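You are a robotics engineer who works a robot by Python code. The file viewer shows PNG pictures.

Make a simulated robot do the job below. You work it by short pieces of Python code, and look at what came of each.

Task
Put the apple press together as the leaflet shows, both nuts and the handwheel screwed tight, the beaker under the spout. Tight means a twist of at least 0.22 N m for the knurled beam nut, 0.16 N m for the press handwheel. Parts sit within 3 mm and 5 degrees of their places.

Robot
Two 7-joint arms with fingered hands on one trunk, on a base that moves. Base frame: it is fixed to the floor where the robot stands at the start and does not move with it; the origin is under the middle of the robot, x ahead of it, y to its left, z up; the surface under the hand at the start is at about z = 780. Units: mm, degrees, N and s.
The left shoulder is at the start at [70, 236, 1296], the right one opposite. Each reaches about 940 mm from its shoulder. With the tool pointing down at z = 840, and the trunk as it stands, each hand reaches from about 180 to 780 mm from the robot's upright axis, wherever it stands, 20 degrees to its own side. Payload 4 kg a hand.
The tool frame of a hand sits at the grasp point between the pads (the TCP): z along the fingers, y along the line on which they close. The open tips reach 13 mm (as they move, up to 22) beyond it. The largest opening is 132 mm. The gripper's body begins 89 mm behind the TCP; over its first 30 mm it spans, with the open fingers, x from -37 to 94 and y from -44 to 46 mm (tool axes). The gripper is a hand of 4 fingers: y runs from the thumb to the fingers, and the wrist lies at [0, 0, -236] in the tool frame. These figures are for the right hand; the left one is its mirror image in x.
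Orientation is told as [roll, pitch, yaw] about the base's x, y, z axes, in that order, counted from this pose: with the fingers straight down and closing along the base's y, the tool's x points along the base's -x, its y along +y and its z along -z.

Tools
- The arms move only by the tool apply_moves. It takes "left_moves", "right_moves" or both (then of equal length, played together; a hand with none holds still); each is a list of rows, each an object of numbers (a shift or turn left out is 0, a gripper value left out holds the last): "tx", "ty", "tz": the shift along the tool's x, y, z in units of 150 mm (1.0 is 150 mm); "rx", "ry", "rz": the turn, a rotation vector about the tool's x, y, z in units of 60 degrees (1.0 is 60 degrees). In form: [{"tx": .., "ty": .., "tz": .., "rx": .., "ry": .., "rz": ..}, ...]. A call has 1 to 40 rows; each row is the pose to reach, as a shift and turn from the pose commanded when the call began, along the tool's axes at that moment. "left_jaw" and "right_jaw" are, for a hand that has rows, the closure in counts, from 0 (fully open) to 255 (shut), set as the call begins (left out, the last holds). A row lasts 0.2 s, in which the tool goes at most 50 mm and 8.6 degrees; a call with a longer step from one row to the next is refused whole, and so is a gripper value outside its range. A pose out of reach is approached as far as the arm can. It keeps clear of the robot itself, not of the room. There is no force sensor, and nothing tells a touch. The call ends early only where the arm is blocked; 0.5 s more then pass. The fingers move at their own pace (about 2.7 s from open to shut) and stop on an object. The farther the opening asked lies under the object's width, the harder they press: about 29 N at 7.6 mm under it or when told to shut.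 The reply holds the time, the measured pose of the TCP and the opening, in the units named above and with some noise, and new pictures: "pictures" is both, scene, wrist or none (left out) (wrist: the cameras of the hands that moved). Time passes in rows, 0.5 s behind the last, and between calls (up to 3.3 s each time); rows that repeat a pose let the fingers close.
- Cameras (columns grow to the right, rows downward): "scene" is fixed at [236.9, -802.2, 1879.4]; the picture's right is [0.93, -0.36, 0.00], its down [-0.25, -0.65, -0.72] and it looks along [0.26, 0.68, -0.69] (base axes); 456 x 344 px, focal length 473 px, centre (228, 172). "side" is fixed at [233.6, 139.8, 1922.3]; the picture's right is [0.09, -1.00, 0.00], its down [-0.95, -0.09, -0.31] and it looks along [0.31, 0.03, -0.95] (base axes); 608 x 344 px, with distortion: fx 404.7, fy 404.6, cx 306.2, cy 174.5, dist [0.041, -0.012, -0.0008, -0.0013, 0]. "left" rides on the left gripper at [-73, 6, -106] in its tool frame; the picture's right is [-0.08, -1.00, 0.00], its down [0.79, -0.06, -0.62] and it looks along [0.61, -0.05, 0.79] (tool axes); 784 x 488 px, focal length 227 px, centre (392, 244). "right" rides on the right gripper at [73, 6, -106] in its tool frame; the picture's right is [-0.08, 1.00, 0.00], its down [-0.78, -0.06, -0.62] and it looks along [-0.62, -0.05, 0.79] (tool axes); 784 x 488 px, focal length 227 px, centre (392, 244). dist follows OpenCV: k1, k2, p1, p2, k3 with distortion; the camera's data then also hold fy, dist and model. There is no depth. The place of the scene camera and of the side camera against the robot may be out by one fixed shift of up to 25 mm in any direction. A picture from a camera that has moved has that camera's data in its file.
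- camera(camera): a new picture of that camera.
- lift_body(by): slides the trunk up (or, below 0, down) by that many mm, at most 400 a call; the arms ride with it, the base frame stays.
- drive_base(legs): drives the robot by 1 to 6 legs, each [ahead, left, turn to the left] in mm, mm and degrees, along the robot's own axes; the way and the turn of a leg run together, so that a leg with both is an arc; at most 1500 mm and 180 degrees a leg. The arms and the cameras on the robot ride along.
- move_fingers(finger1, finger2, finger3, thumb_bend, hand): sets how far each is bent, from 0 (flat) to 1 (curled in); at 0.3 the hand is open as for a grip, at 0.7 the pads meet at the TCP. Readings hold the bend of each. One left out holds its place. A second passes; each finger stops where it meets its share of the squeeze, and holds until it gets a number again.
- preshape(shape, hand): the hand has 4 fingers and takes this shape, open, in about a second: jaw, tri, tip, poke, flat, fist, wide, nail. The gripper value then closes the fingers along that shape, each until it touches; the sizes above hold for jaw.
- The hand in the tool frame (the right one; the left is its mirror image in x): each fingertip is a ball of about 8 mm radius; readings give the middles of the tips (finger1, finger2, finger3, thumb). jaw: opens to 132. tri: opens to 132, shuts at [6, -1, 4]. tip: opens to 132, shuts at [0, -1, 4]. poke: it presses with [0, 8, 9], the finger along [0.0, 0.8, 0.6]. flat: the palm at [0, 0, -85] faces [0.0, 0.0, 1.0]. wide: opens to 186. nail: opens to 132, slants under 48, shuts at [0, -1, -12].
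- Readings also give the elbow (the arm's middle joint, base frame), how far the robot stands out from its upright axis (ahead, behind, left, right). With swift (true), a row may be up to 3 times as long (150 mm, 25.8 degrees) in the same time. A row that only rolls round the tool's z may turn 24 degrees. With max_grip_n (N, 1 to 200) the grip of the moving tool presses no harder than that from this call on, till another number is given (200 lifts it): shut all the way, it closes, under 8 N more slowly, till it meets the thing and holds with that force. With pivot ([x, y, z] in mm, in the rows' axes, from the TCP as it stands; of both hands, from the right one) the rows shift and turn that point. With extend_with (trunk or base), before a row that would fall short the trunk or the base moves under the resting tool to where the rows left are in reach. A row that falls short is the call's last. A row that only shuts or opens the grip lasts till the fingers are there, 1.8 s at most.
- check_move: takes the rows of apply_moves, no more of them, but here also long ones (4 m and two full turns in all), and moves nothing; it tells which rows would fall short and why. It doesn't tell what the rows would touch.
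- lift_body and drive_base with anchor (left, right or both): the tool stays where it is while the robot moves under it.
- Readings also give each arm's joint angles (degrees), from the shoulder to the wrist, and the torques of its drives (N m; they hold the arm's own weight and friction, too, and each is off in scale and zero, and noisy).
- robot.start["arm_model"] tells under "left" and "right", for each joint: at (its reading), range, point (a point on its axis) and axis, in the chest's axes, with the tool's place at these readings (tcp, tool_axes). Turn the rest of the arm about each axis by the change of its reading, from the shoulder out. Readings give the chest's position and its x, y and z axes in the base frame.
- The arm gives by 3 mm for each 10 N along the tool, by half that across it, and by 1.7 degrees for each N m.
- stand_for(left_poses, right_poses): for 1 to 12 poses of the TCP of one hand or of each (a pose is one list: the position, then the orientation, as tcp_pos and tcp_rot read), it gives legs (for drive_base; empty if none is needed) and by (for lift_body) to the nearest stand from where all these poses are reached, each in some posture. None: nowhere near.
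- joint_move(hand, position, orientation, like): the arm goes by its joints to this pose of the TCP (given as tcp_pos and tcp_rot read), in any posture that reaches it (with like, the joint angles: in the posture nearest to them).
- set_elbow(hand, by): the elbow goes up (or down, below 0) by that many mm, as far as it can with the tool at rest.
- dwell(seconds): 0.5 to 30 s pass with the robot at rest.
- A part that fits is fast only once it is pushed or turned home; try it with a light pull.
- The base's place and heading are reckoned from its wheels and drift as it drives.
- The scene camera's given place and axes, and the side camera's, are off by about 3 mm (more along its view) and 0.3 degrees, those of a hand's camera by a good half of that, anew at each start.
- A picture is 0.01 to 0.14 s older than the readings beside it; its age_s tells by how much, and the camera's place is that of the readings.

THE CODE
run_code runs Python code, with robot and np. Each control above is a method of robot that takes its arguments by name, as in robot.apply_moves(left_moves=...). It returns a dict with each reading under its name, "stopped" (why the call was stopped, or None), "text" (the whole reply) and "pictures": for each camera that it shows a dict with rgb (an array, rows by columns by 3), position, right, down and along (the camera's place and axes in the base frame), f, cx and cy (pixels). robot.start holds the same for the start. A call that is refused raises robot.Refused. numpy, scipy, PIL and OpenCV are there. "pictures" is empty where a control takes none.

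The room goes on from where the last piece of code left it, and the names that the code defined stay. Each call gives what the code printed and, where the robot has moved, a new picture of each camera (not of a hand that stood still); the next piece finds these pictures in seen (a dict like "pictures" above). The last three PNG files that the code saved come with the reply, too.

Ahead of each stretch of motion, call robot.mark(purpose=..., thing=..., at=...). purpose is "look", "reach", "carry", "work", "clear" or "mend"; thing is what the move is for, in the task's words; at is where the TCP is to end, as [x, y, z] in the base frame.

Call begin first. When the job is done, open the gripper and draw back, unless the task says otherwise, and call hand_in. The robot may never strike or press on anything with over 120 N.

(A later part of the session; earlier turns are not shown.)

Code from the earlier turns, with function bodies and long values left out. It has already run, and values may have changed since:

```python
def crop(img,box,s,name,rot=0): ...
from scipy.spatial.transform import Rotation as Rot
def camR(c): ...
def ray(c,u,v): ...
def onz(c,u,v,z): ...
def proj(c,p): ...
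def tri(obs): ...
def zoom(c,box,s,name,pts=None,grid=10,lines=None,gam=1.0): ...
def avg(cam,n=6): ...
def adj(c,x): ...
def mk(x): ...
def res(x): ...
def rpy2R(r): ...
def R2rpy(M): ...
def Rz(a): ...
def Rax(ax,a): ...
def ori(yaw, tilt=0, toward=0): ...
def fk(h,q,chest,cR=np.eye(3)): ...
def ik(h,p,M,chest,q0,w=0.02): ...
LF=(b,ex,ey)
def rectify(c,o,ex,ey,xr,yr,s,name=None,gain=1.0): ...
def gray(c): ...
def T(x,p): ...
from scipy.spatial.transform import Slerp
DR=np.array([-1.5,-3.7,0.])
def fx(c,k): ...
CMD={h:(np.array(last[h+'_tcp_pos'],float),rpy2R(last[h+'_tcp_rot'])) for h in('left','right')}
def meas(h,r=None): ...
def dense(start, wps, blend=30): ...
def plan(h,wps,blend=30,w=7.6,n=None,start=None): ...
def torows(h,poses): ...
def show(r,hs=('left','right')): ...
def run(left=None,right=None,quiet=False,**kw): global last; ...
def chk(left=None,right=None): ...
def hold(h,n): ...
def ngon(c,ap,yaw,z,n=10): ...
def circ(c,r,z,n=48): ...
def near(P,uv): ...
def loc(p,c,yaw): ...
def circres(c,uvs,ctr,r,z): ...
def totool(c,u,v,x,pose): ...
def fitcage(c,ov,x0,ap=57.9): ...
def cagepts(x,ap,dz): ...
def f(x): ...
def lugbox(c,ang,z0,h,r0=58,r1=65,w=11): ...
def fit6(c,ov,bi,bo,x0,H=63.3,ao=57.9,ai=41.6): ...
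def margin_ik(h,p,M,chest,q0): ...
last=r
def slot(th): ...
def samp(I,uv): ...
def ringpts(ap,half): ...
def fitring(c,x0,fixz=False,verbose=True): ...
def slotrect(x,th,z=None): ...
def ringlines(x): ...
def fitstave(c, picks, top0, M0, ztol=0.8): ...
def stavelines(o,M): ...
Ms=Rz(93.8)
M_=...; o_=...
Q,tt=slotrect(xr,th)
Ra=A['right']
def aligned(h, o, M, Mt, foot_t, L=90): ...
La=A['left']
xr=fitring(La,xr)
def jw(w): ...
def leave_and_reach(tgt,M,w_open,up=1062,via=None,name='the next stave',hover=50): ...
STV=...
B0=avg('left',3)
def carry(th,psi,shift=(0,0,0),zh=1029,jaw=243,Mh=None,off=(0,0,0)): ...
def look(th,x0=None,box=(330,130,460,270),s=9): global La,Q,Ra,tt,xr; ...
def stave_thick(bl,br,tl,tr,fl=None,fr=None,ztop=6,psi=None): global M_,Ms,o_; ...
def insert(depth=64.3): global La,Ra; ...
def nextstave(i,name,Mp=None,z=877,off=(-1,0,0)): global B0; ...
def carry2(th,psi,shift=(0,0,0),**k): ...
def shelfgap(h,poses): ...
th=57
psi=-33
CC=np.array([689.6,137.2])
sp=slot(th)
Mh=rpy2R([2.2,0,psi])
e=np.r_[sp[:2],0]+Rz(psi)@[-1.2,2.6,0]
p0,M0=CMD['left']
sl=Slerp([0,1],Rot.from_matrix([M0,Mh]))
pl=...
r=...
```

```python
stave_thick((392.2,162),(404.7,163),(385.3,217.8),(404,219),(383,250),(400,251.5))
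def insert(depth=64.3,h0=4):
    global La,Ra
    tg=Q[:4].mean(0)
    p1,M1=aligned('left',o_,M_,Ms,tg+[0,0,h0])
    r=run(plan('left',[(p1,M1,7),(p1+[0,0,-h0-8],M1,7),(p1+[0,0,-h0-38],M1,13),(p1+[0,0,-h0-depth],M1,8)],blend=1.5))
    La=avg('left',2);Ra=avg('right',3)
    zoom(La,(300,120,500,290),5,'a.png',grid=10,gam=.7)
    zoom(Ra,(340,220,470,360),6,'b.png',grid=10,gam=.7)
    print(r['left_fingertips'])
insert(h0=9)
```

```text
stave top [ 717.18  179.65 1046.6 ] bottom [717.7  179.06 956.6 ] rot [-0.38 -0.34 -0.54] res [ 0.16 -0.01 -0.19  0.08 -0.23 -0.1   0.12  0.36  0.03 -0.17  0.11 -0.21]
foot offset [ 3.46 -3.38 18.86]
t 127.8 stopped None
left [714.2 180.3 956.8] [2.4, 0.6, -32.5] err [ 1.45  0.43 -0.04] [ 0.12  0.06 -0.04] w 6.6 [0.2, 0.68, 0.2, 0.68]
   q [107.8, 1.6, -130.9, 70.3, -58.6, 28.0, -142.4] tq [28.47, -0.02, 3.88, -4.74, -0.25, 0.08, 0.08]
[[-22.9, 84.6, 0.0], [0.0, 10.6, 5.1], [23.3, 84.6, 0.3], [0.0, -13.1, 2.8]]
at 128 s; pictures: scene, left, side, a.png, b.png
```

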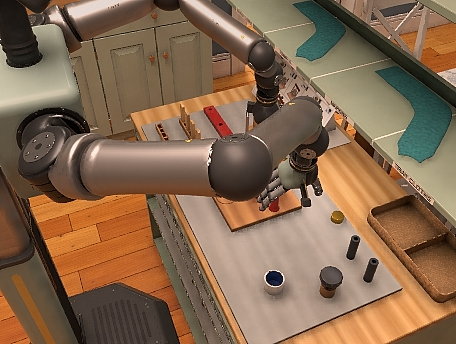

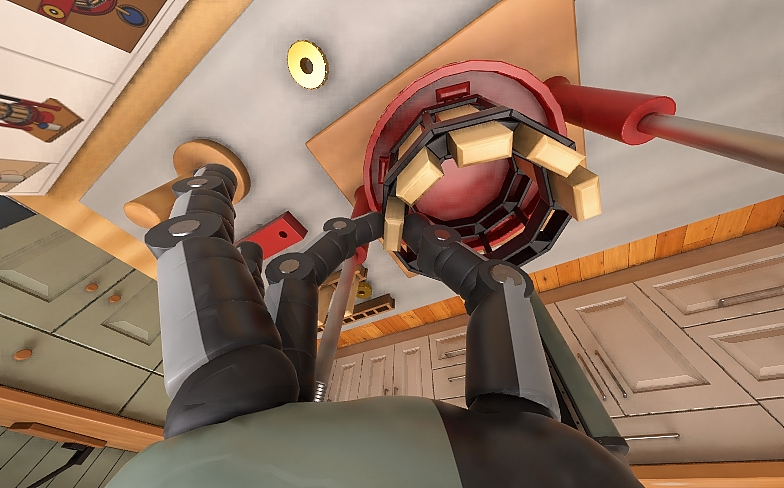

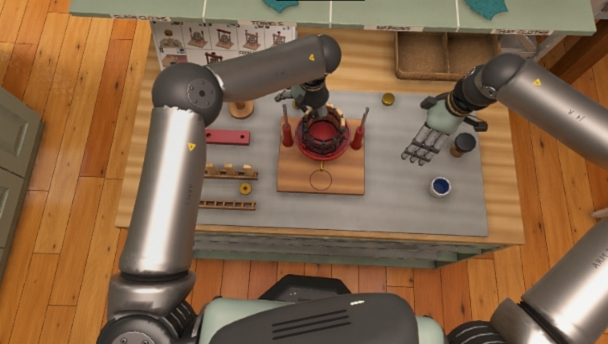

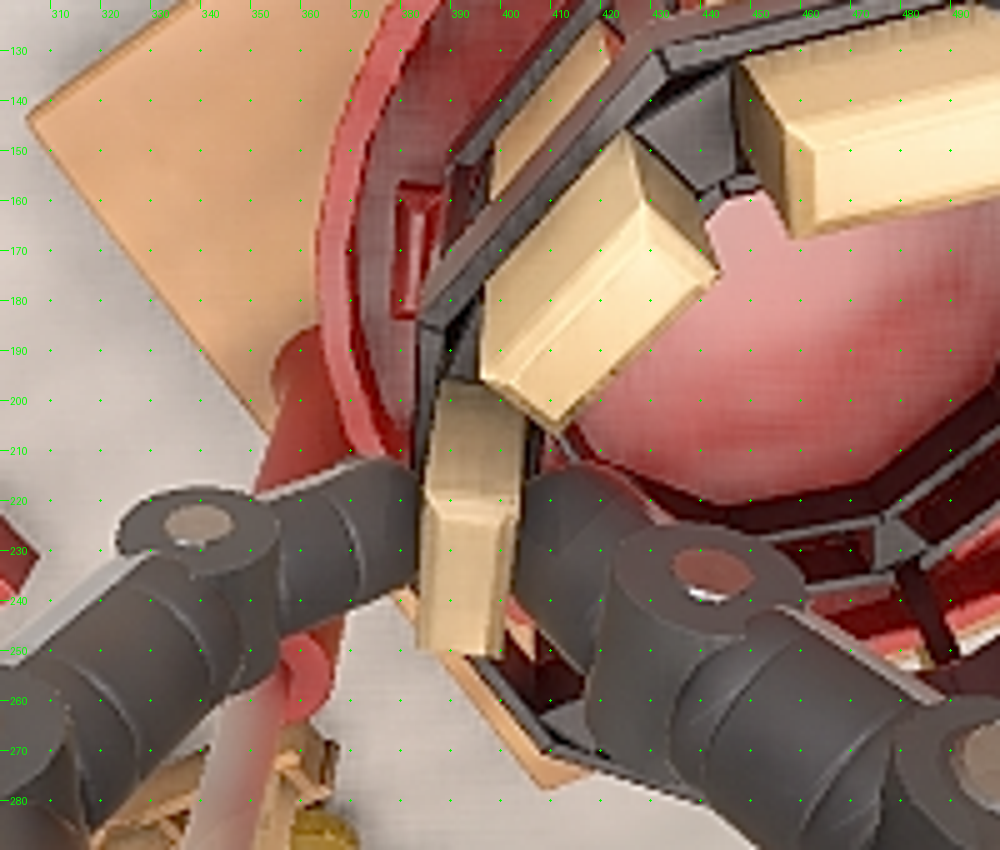

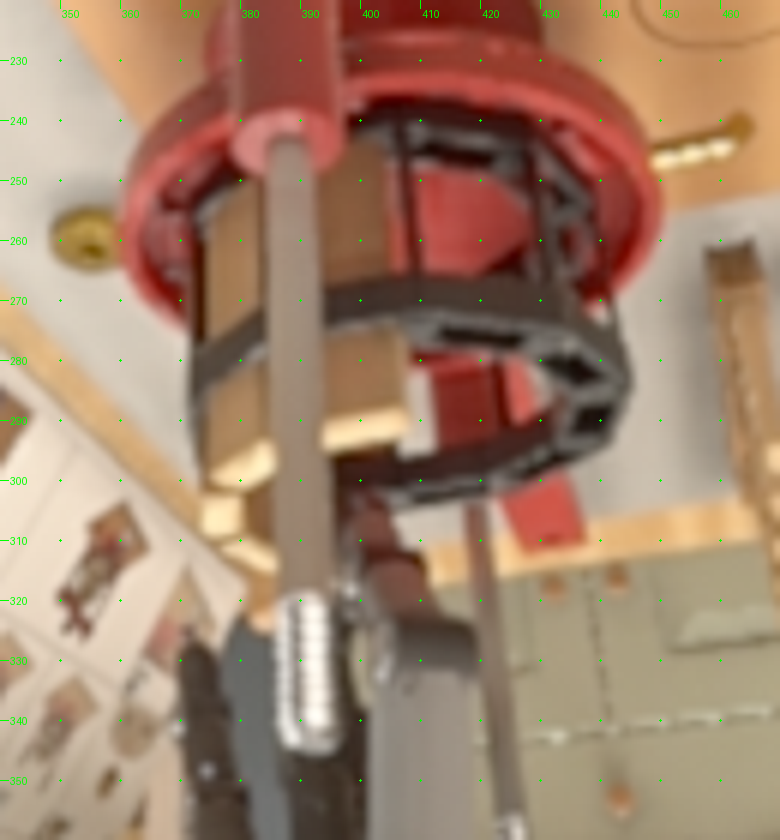

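```python
ps=meas('left');LT=dict(La);p_,M__=ps
LT['position']=M__.T@(La['position']-p_)
for k in('right','down','along'): LT[k]=M__.T@La[k]
print(LT['position'],camR(LT))
I3=(np.zeros(3),np.eye(3))
for nm,u,v,x in[('th dj',443,236,-10),('th kn',505,275,-12),('th dj open',458,236,-10),('th kn open',520,278,-12),('f2 dj',339,225,-10),('f2 kn',289,266,-11),('f1 dj .2',203,181,-33),('f1 kn .2',197,225,-34),('f1 dj 0',160,188,-33),('f1 kn 0',170,231,-34)]:
    print(nm,totool(LT,u,v,x,I3))
def segd(A,B,P):
    d=B-A;t=np.clip(((P-A)@d)/(d@d),0,1);return np.linalg.norm(P-A-t[:,None]*d,axis=1)
def handcaps(open_,oy):
    o=open_
    th_=[(0,-13-7*o,3.5),(0,-24-6*o,-16),(0,-45-5*o,-42),(0,-40,-85)];f2=[(0,11+8*o,5),(0,25+6*o,-15),(0,43+6*o,-42),(0,40,-85)]
    t=(oy-78)/25;caps={'th':th_,'f2':f2}
    for x in(-23,23): caps['f%d'%x]=[(x,oy,4-16*t),(x,75+19*t,-19-12*t),(x,66+10*t,-48-5*t),(x,40,-85)]
    out=[]
    for k,c in caps.items():
        for i,rr in enumerate((8.7,10.5,12)): out.append((k+str(i),np.array(c[i],float),np.array(c[i+1],float),rr))
    out+=[('palm',np.array([-20,-25,-108.]),np.array([-20,25,-108.]),22),('palm',np.array([18,-25,-108.]),np.array([18,25,-108.]),22),('cam',np.array([-40,6,-110.]),np.array([-79,6,-110.]),17)]
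    return out
def stavepts(th):
    g=np.array([[49.5+a,b,z] for a in(-4,0,4) for b in np.linspace(-10,10,7) for z in(962,958,950,940)]);return g@Rz(th).T+[CC[0],CC[1],0]
RODL=np.array([683.2,236.3]);RODR=np.array([693.6,36.6])
def rodpts(c): return np.c_[np.tile(c,(60,1)),np.linspace(917,1037,60)]
def clear(p,M,obs,opens=(0,1),oys=(78,85,92,103)):
    res={}
    for o in opens:
        for oy in oys:
            for nm,a,b,rr in handcaps(o,oy):
                for on,(P,r0) in obs.items():
                    d=segd(M@a+p,M@b+p,P).min()-rr-r0
                    if on not in res or d<res[on][0]: res[on]=(round(d,1),nm,o,oy)
    return res
obs={'rodL':(rodpts(RODL),5),'rodR':(rodpts(RODR),5),'cage':(np.vstack([circ(CC,r_,937,90) for r_ in(42,50,58)]),0)}
obs.update({'s%d'%t:(stavepts(t),1) for t in(-87,-51,-15,21,57)})
for tau in(25,30,35,40,45):
    M=ori(183.5,tau,3.5);tip=np.r_[slot(93.5)[:2],962-9];p=tip-M@[0,-1,4]
    print(tau,clear(p,M,obs))
```

```text
[ -74.08    5.17 -106.36] [[-0.08 -1.    0.  ]
 [ 0.78 -0.06 -0.62]
 [ 0.61 -0.05  0.79]]
th dj [-10.   -25.17 -15.3 ]
th kn [-12.   -45.05 -42.43]
th dj open [-10.   -32.93 -14.47]
th kn open [-12.   -50.69 -43.64]
f2 dj [-10.    26.65 -11.58]
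f2 kn [-11.    39.8  -43.17]
f1 dj .2 [-33.    76.29 -21.12]
f1 kn .2 [-34.    58.13 -51.79]
f1 dj 0 [-33.    86.09 -29.32]
f1 kn 0 [-34.    62.92 -55.34]
25 {'rodL': (np.float64(1.6), 'th1', 1, 78), 'rodR': (np.float64(35.2), 'f230', 0, 103), 'cage': (np.float64(-0.1), 'f-230', 0, 78), 's-87': (np.float64(2.1), 'f230', 1, 92), 's-51': (np.float64(-2.9), 'f230', 0, 85), 's-15': (np.float64(10.2), 'f230', 0, 78), 's21': (np.float64(30.8), 'f20', 1, 78), 's57': (np.float64(9.7), 'f20', 0, 103)}
30 {'rodL': (np.float64(3.9), 'th1', 1, 78), 'rodR': (np.float64(34.6), 'f230', 1, 103), 'cage': (np.float64(-0.8), 'f-230', 1, 78), 's-87': (np.float64(2.3), 'f230', 1, 92), 's-51': (np.float64(-1.3), 'f230', 0, 85), 's-15': (np.float64(11.3), 'f230', 1, 78), 's21': (np.float64(30.7), 'f20', 1, 78), 's57': (np.float64(9.6), 'f20', 0, 78)}
35 {'rodL': (np.float64(5.9), 'th1', 1, 103), 'rodR': (np.float64(33.9), 'f230', 0, 103), 'cage': (np.float64(-2.2), 'f-230', 0, 85), 's-87': (np.float64(2.7), 'f230', 0, 92), 's-51': (np.float64(0.5), 'f230', 1, 85), 's-15': (np.float64(12.6), 'f230', 1, 78), 's21': (np.float64(30.7), 'f20', 1, 103), 's57': (np.float64(9.5), 'f20', 0, 78)}
40 {'rodL': (np.float64(7.4), 'th1', 1, 78), 'rodR': (np.float64(33.4), 'f230', 0, 103), 'cage': (np.float64(-3.9), 'f-230', 0, 85), 's-87': (np.float64(3.3), 'f230', 0, 92), 's-51': (np.float64(2.0), 'f230', 0, 85), 's-15': (np.float64(14.1), 'f230', 1, 78), 's21': (np.float64(30.6), 'f20', 1, 103), 's57': (np.float64(9.5), 'f20', 0, 103)}
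45 {'rodL': (np.float64(8.8), 'th1', 1, 103), 'rodR': (np.float64(33.0), 'f230', 0, 103), 'cage': (np.float64(-5.7), 'f-230', 0, 85), 's-87': (np.float64(3.0), 'f-230', 1, 85), 's-51': (np.float64(3.6), 'f230', 1, 85), 's-15': (np.float64(15.7), 'f230', 0, 78), 's21': (np.float64(30.5), 'f20', 1, 78), 's57': (np.float64(9.4), 'f20', 0, 78)}
at 128 s; pictures: none, as the robot has not moved
```

```python
def nextstave(i,name,Mp=None,depth=10,off=(-1.5,0,0),via=[600,215,1066],dry=False):
    global B0
    Mp=ori(92.7) if Mp is None else Mp
    p0,M0=CMD['left'];t=np.r_[STV[i],883-depth]-Mp@[0,0,4]+off
    sl=Slerp([0,1],Rot.from_matrix([M0,Mp]))
    pl=hold('left',2)+plan('left',[(p0+[0,0,25],M0,14),(np.r_[p0[:2],1068],M0),(via,sl(.45).as_matrix()),(t+[4,-8,110],Mp),(t+[0,0,45],Mp),(t,Mp,16)],blend=30)
    g=shelfgap('left',pl);c=robot.check_move(left_moves=torows('left',pl))['text'];print(len(pl),g,c[:200])
    if dry or g<8 or not c.startswith('every'): return
    robot.mark(purpose="reach",thing=name,at=t.round().tolist())
    r=run(pl,left_jaw=jw(25))
    B0=avg('left',2);zoom(B0,(330,100,460,280),6,'a.png',grid=10,gam=.7)
    zoom(avg('right',3),(340,220,470,360),6,'b.png',grid=10,gam=.7)
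nextstave(0,'the sixth stave',Mp=ori(92.7,33,-87.3),depth=7.5)
```

```text
30 17.2 every row is in reach
left fingertips at the last pose, as now bent (base frame): [[477.0, 559.0, 867.0], [553.0, 540.0, 875.0], [479.0, 520.0, 891.0], [577.0, 543.0, 876.0]]
t 136.2 stopped None
left [563.5 541.6 880.9] [0.2, 33.3, 92.9] err [-0.5  -1.98  2.05] [-0.31  0.15  0.09] w 22.7 [0.02, 0.63, 0.04, 0.63]
   q [93.2, 72.3, -120.9, 83.5, -52.6, 35.8, -71.8] tq [16.1, -2.64, 6.5, -2.04, 0.47, 0.41, 0.09]
at 136 s; pictures: scene, left, side, a.png, b.png
```

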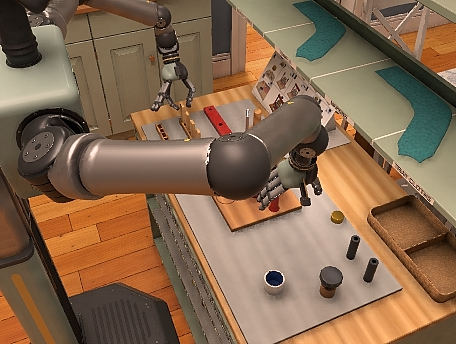

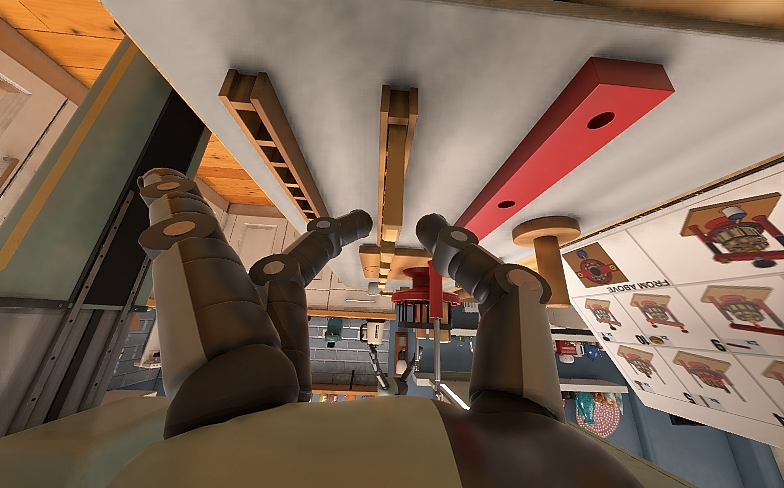

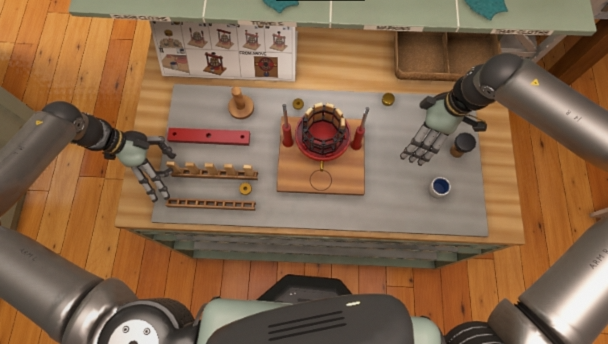

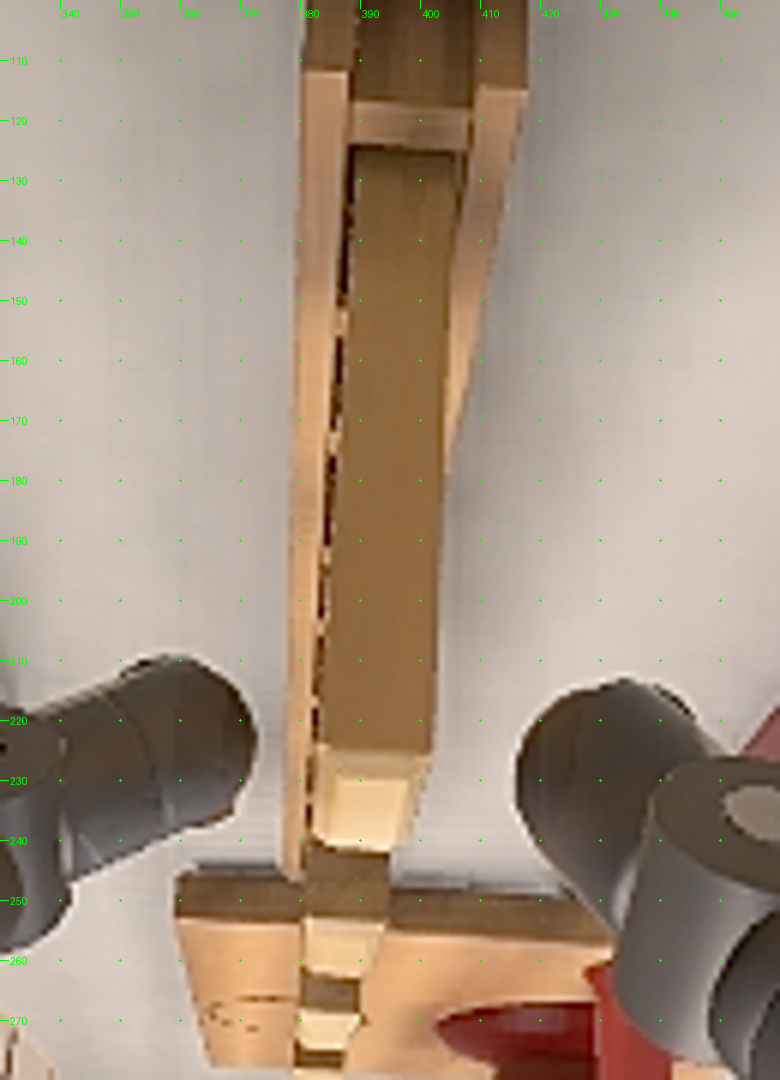

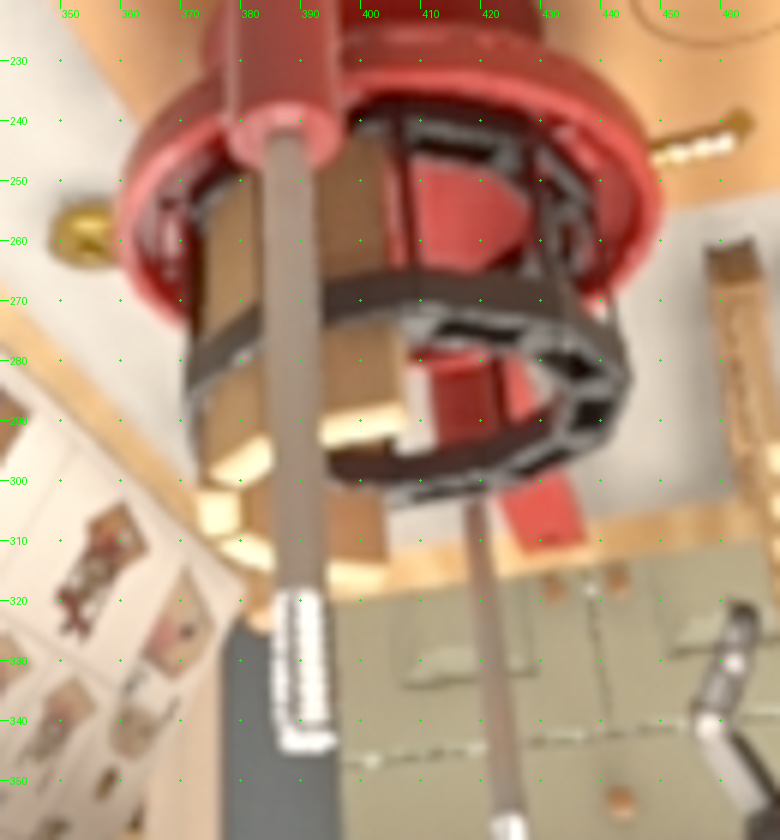

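```python
th=93.3;CC=np.array([689.2,137.0]);sp=slot(th)
Mh=ori(th+90,33,th-90)@Rax([1,0,0],-2.0)
p0,M0=CMD['left'];p0=p0+[-1.1,0.5,-1.8]
r=run([(p0,M0)]*3,left_jaw=243,max_grip_n=15,quiet=True);print(r['left_width'],r['left_fingertips'])
e=np.r_[sp[:2],0]-(Mh@[0,-2,4])*[1,1,0]
sl=Slerp([0,1],Rot.from_matrix([M0,Mh]))
pl=plan('left',[(p0+[0,0,25],M0,14),(np.r_[p0[:2],1000],M0),([600,215,1085],sl(.75).as_matrix()),(e+[0,0,1080],Mh),(e+[0,0,1040],Mh,18)],blend=30)
c=robot.check_move(left_moves=torows('left',pl))['text'];print(len(pl),shelfgap('left',pl),c[:100],[clear(p,M,obs,(0,),(78,103))['rodL'][0] for p,M in pl[-10:]])
if 4<r['left_width']<13 and c.startswith('every'):
    robot.mark(purpose="carry",thing="the sixth stave into the cage",at=[685,186,962])
    r=run(pl);print(r['left_fingertips']);look(th,box=(330,70,460,260),s=7)
```

```text
7.0 [[-23.1, 98.8, -9.3], [0.9, 11.7, 5.6], [22.6, 101.3, -10.6], [0.4, -13.7, 3.9]]
21 150.6 every row is in reach
left fingertips at the last pose, as now bent (base frame): [[664.0, 84.0, 103 [np.float64(102.0), np.float64(82.9), np.float64(73.7), np.float64(63.6), np.float64(48.3), np.float64(40.4), np.float64(37.6), np.float64(32.1), np.float64(22.3), np.float64(17.4)]
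t 142.7 stopped None
left [ 684.5  185.4 1038.8] [1.8, 32.9, -176.8] err [ 0.25  0.97 -1.2 ] [0.16 0.11 0.01] w 7.1 [0.23, 0.69, 0.23, 0.68]
   q [112.8, 19.3, -114.3, 111.1, -67.0, -19.0, 92.7] tq [25.48, -1.24, 7.68, -2.85, 0.28, -0.47, 0.01]
[[-22.5, 82.4, 1.8], [0.5, 10.2, 4.6], [23.2, 82.0, 1.6], [0.7, -13.2, 3.8]]
ring [688.87 137.73  21.86 937.52] score 55.0
slot [685.56 186.92 937.52] 93.85853876528265
at 143 s; pictures: scene, left, side, a.png, b.png
```

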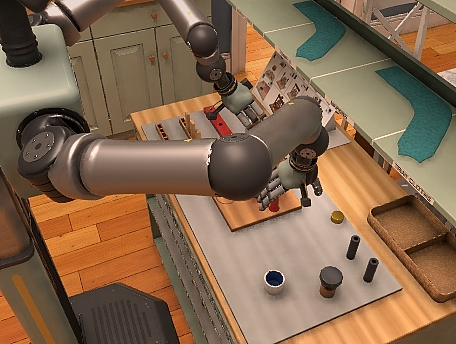

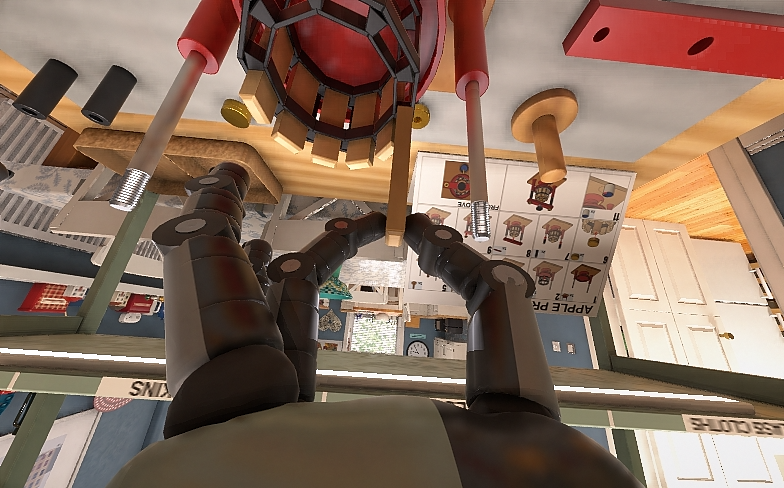

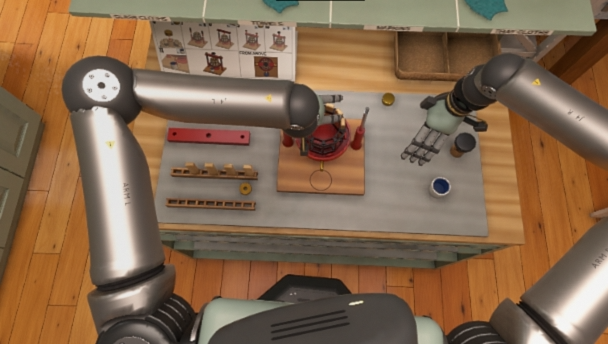

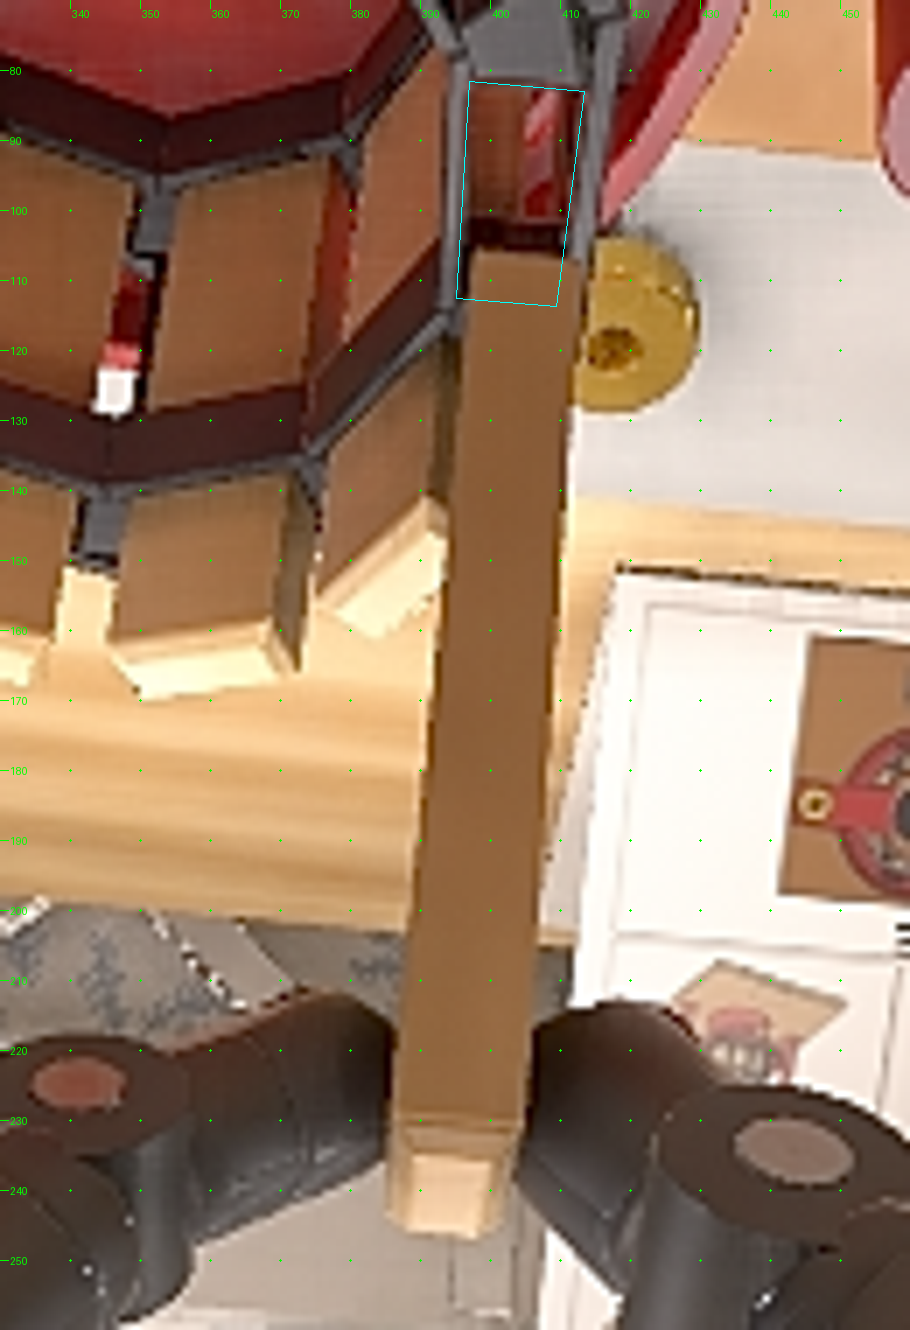

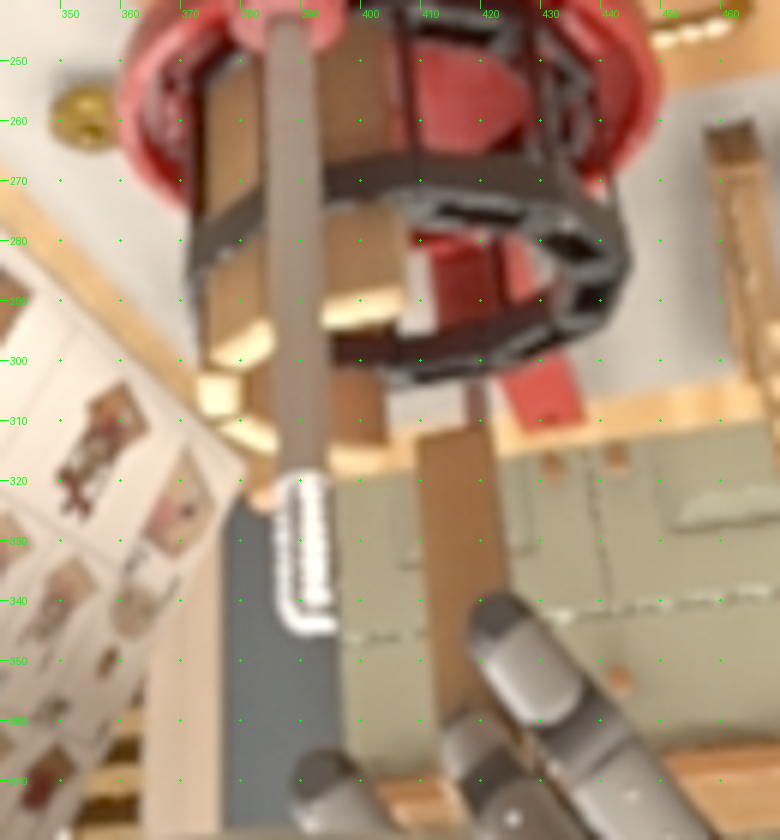

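```python
pL,ML=meas('left');Ms=Rz(tt)
sxx=np.sign((Ms@[1,0,0])@La['right']);sy=np.sign((Ms@[0,1,0])@(La['position']-pL))
pk=[((-5*sxx,11*sy,-88),(397.5,105.5)),((5*sxx,11*sy,-88),(412.7,106.7)),((-5*sxx,11*sy,-2),(386,228.8)),((5*sxx,11*sy,-2),(405,230.2)),((-3*sxx,-9*sy,0),(388.5,245.5)),((3*sxx,-9*sy,0),(399,246.7))]
o_,M_=fitstave(La,pk,pL+ML@[0,-1.5,4]+[0,0,8],Ms,ztol=2)
print('foot offset',Rz(-tt)@(o_+M_@[0,0,-90]-Q[:4].mean(0)),'top-tips',o_-(pL+ML@[0,-1.5,4]))
xr2=fitring(Ra,[690,136,21.5,936],fixz=True)
dd=np.r_[xr2[:2]-xr[:2],xr2[3]-xr[3]]
zoom(Ra,(360,260,450,380),10,'b.png',grid=10,gam=.7,lines=stavelines(o_+dd,M_)+[slotrect(xr2,th)[0],slotrect(xr2,th+144)[0]])
rectify(La,LF[0]+DR,LF[1],LF[2],(0,425),(0,300),3.5,'c.png')
LSH=dict(La)
```

```text
stave top [ 684.17  187.06 1046.69] bottom [684.79 187.92 956.7 ] rot [ 0.55 -0.4   0.51] res [-0.2  -0.01  0.18  0.09 -0.22 -0.02  0.21  0.18  0.23  0.02 -0.19 -0.35]
foot offset [ 1.05  0.69 19.18] top-tips [-2.45  0.17 11.29]
ring [690.25 139.41  22.79 936.  ] score 8.1
at 143 s; pictures: b.png, c.png
```

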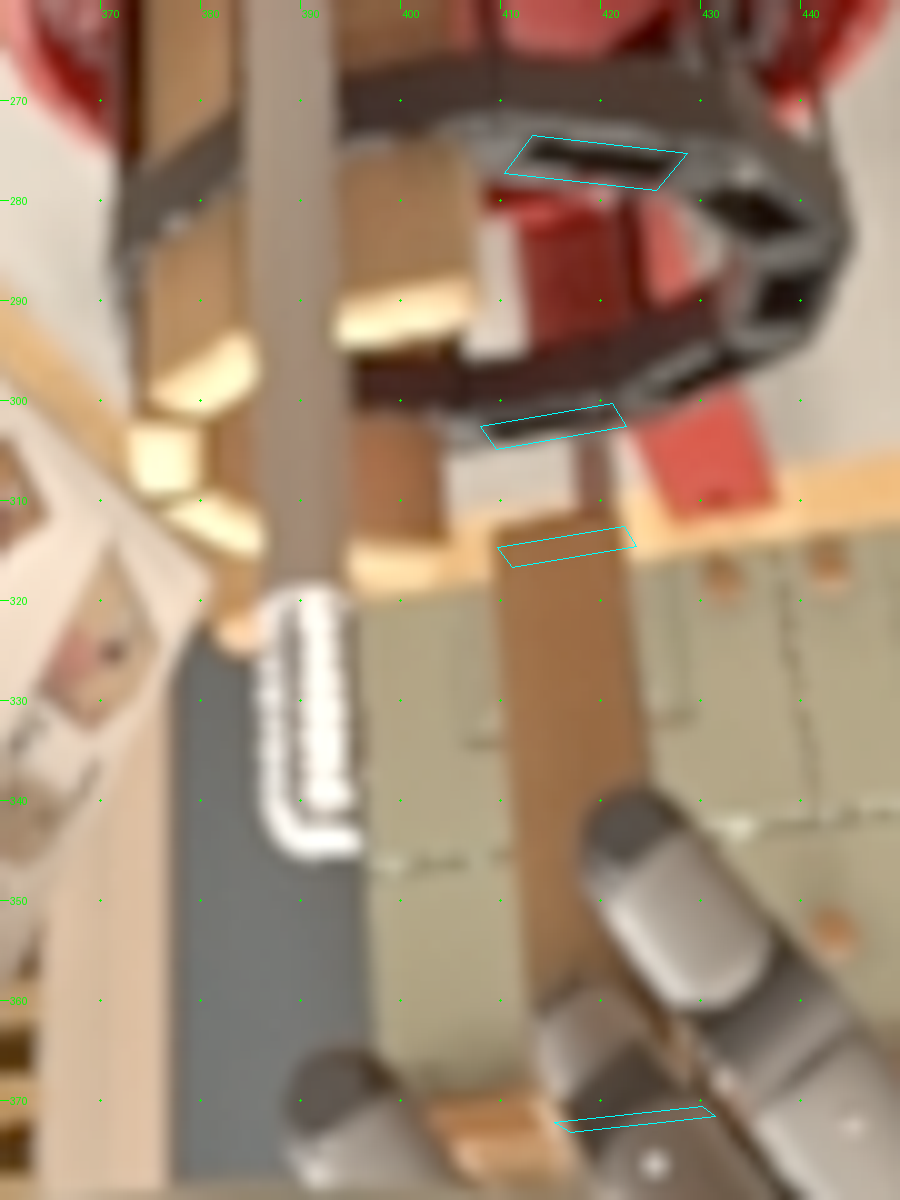

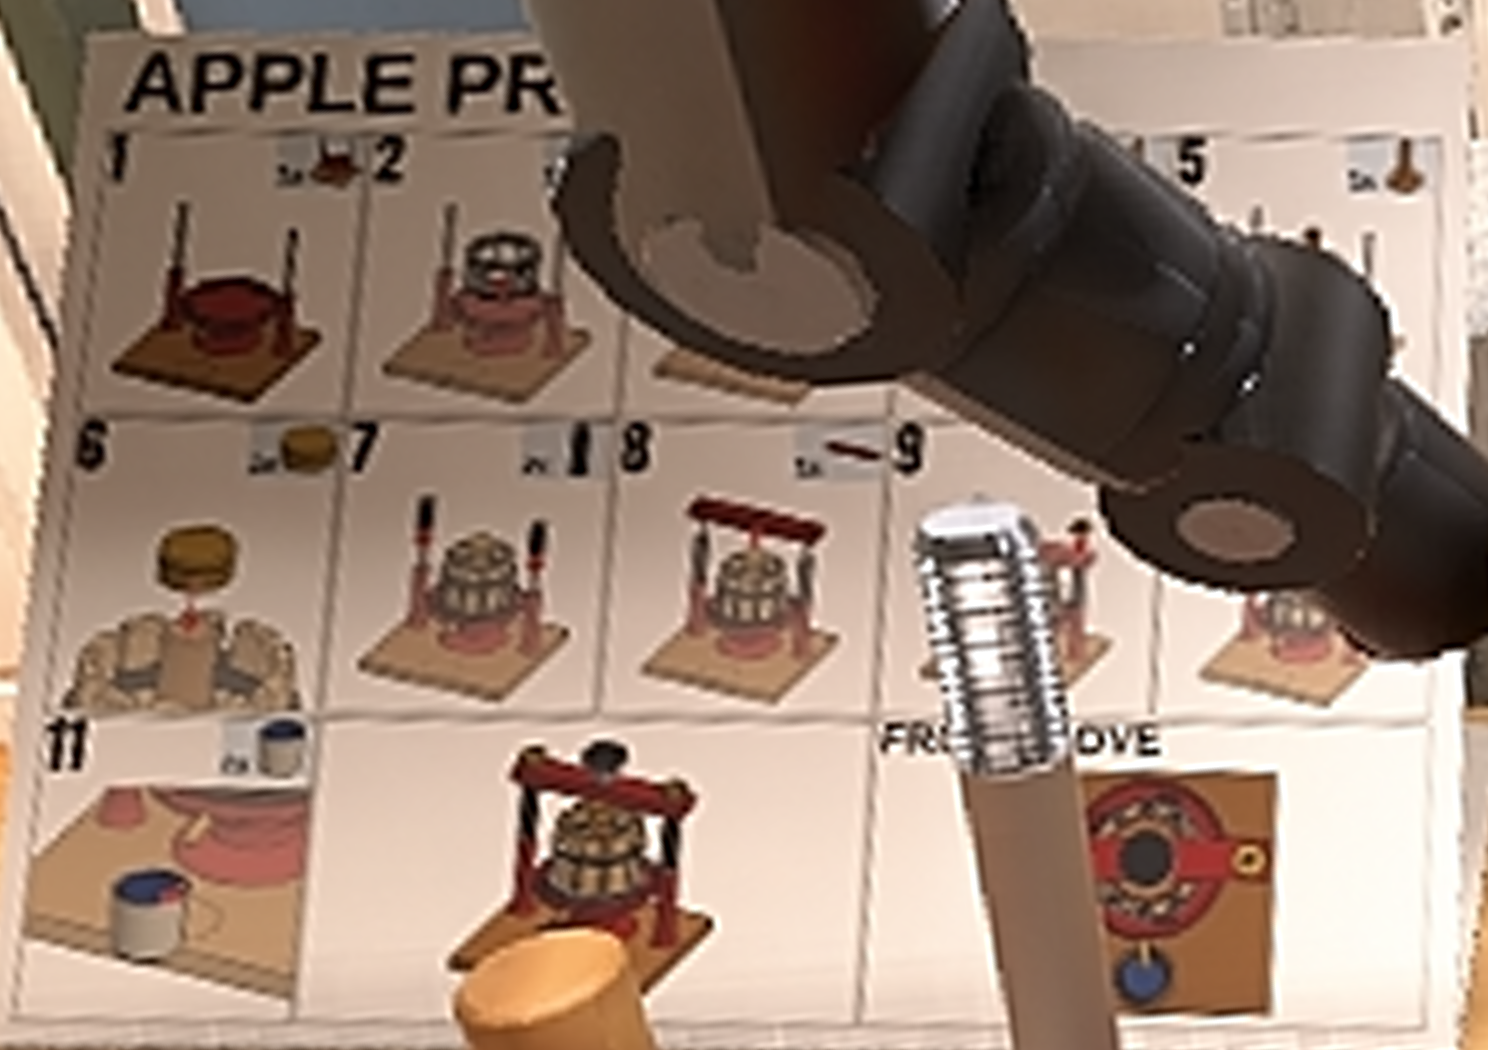

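```python
tg=Q[:4].mean(0);p1,M1=aligned('left',o_,M_,Ms,tg+[0,0,9])
for dep in(64,60,57,54):
    print(dep,{k:v[0] for k,v in clear(p1+[0,0,-9-dep],M1,obs).items() if v[0]<9})
insert(depth=57,h0=9)
```

```text
64 {'rodL': np.float64(3.1), 'cage': np.float64(-0.1), 's-87': np.float64(4.9), 's-51': np.float64(2.3)}
60 {'rodL': np.float64(3.1), 'cage': np.float64(3.4), 's-87': np.float64(5.7), 's-51': np.float64(4.9)}
57 {'rodL': np.float64(3.1), 'cage': np.float64(6.2), 's-87': np.float64(5.8), 's-51': np.float64(7.3)}
54 {'rodL': np.float64(3.1), 's-87': np.float64(5.5)}
t 145.0 stopped None
left [683.  183.8 965.8] [2.8, 32.5, -176.7] err [-2.56 -0.41  1.96] [-0.15  0.06  0.08] w 7.5 [0.2, 0.69, 0.2, 0.68]
   q [104.3, 18.2, -118.7, 107.7, -60.4, -26.7, 89.4] tq [25.33, -0.69, 6.98, -2.56, 0.45, -0.46, 0.1]
[[-23.3, 83.2, 0.7], [-0.4, 10.2, 3.9], [22.4, 84.4, 0.8], [0.7, -13.2, 3.8]]
at 145 s; pictures: scene, left, side, a.png, b.png
```

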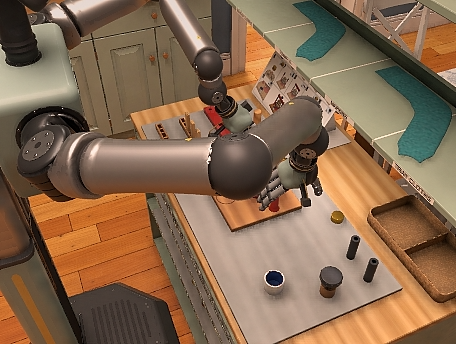

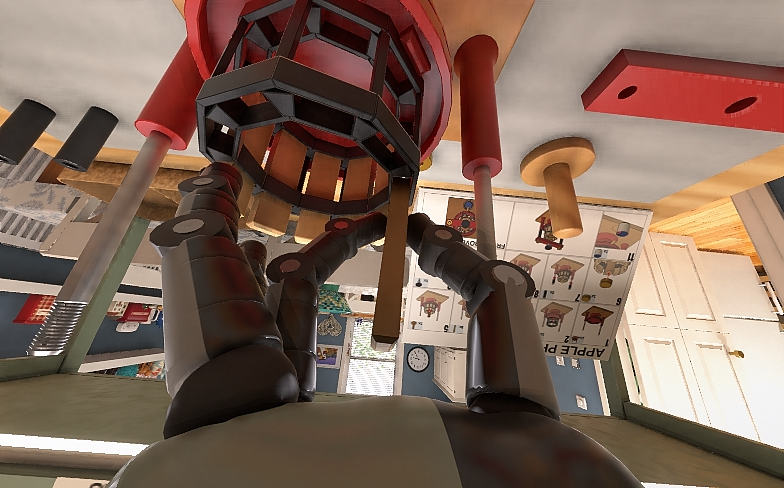

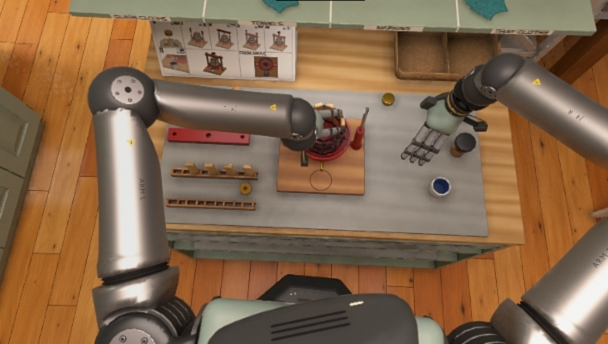

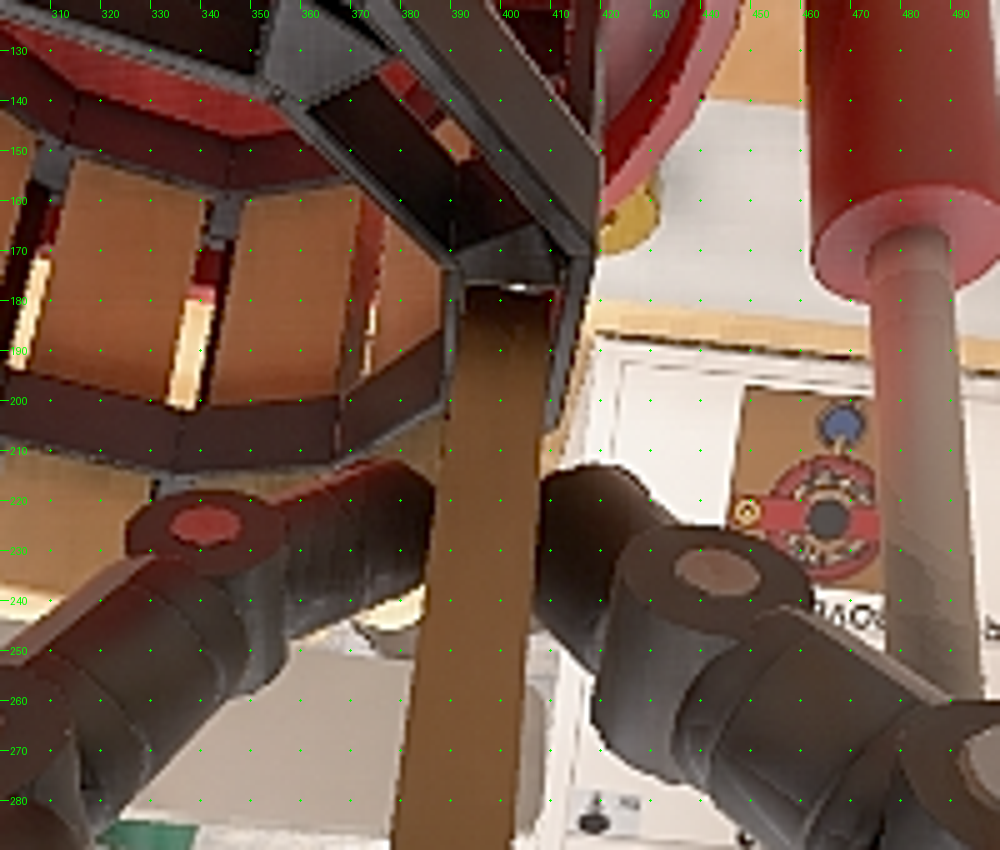

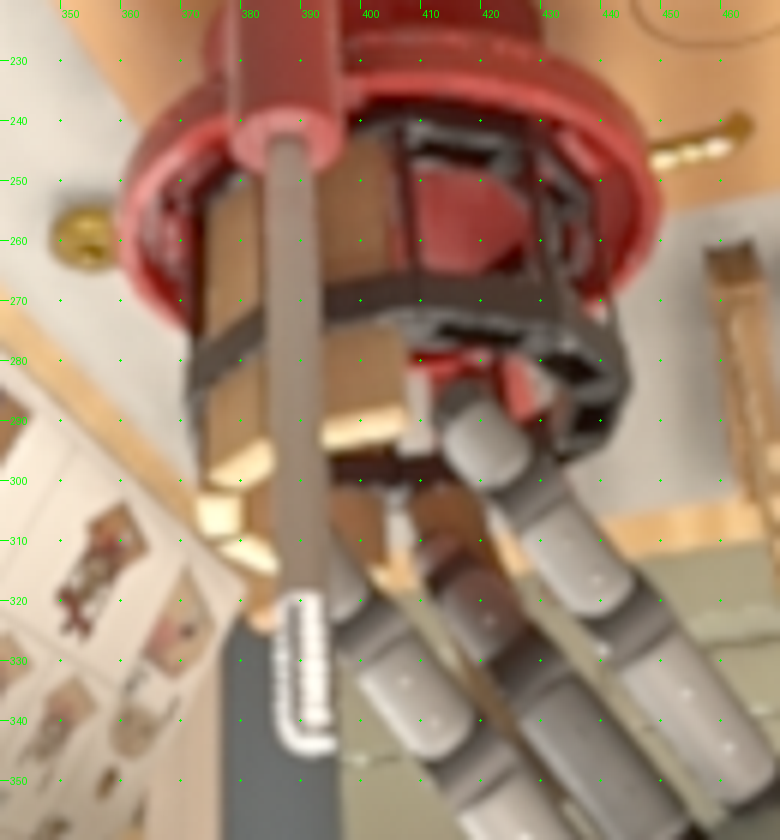

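```python
La=avg('left',6);Ra=avg('right',6)
zoom(La,(355,155,435,235),12,'a.png',grid=10,gam=.55)
zoom(La,(345,290,425,370),12,'b.png',grid=10,gam=.6)
zoom(Ra,(385,270,465,390),9,'c.png',grid=10,gam=.7)
xr=fitring(La,xr)
```

```text
ring [686.78 137.52  21.37 939.33] score 46.7
at 145 s; pictures: a.png, b.png, c.png
```

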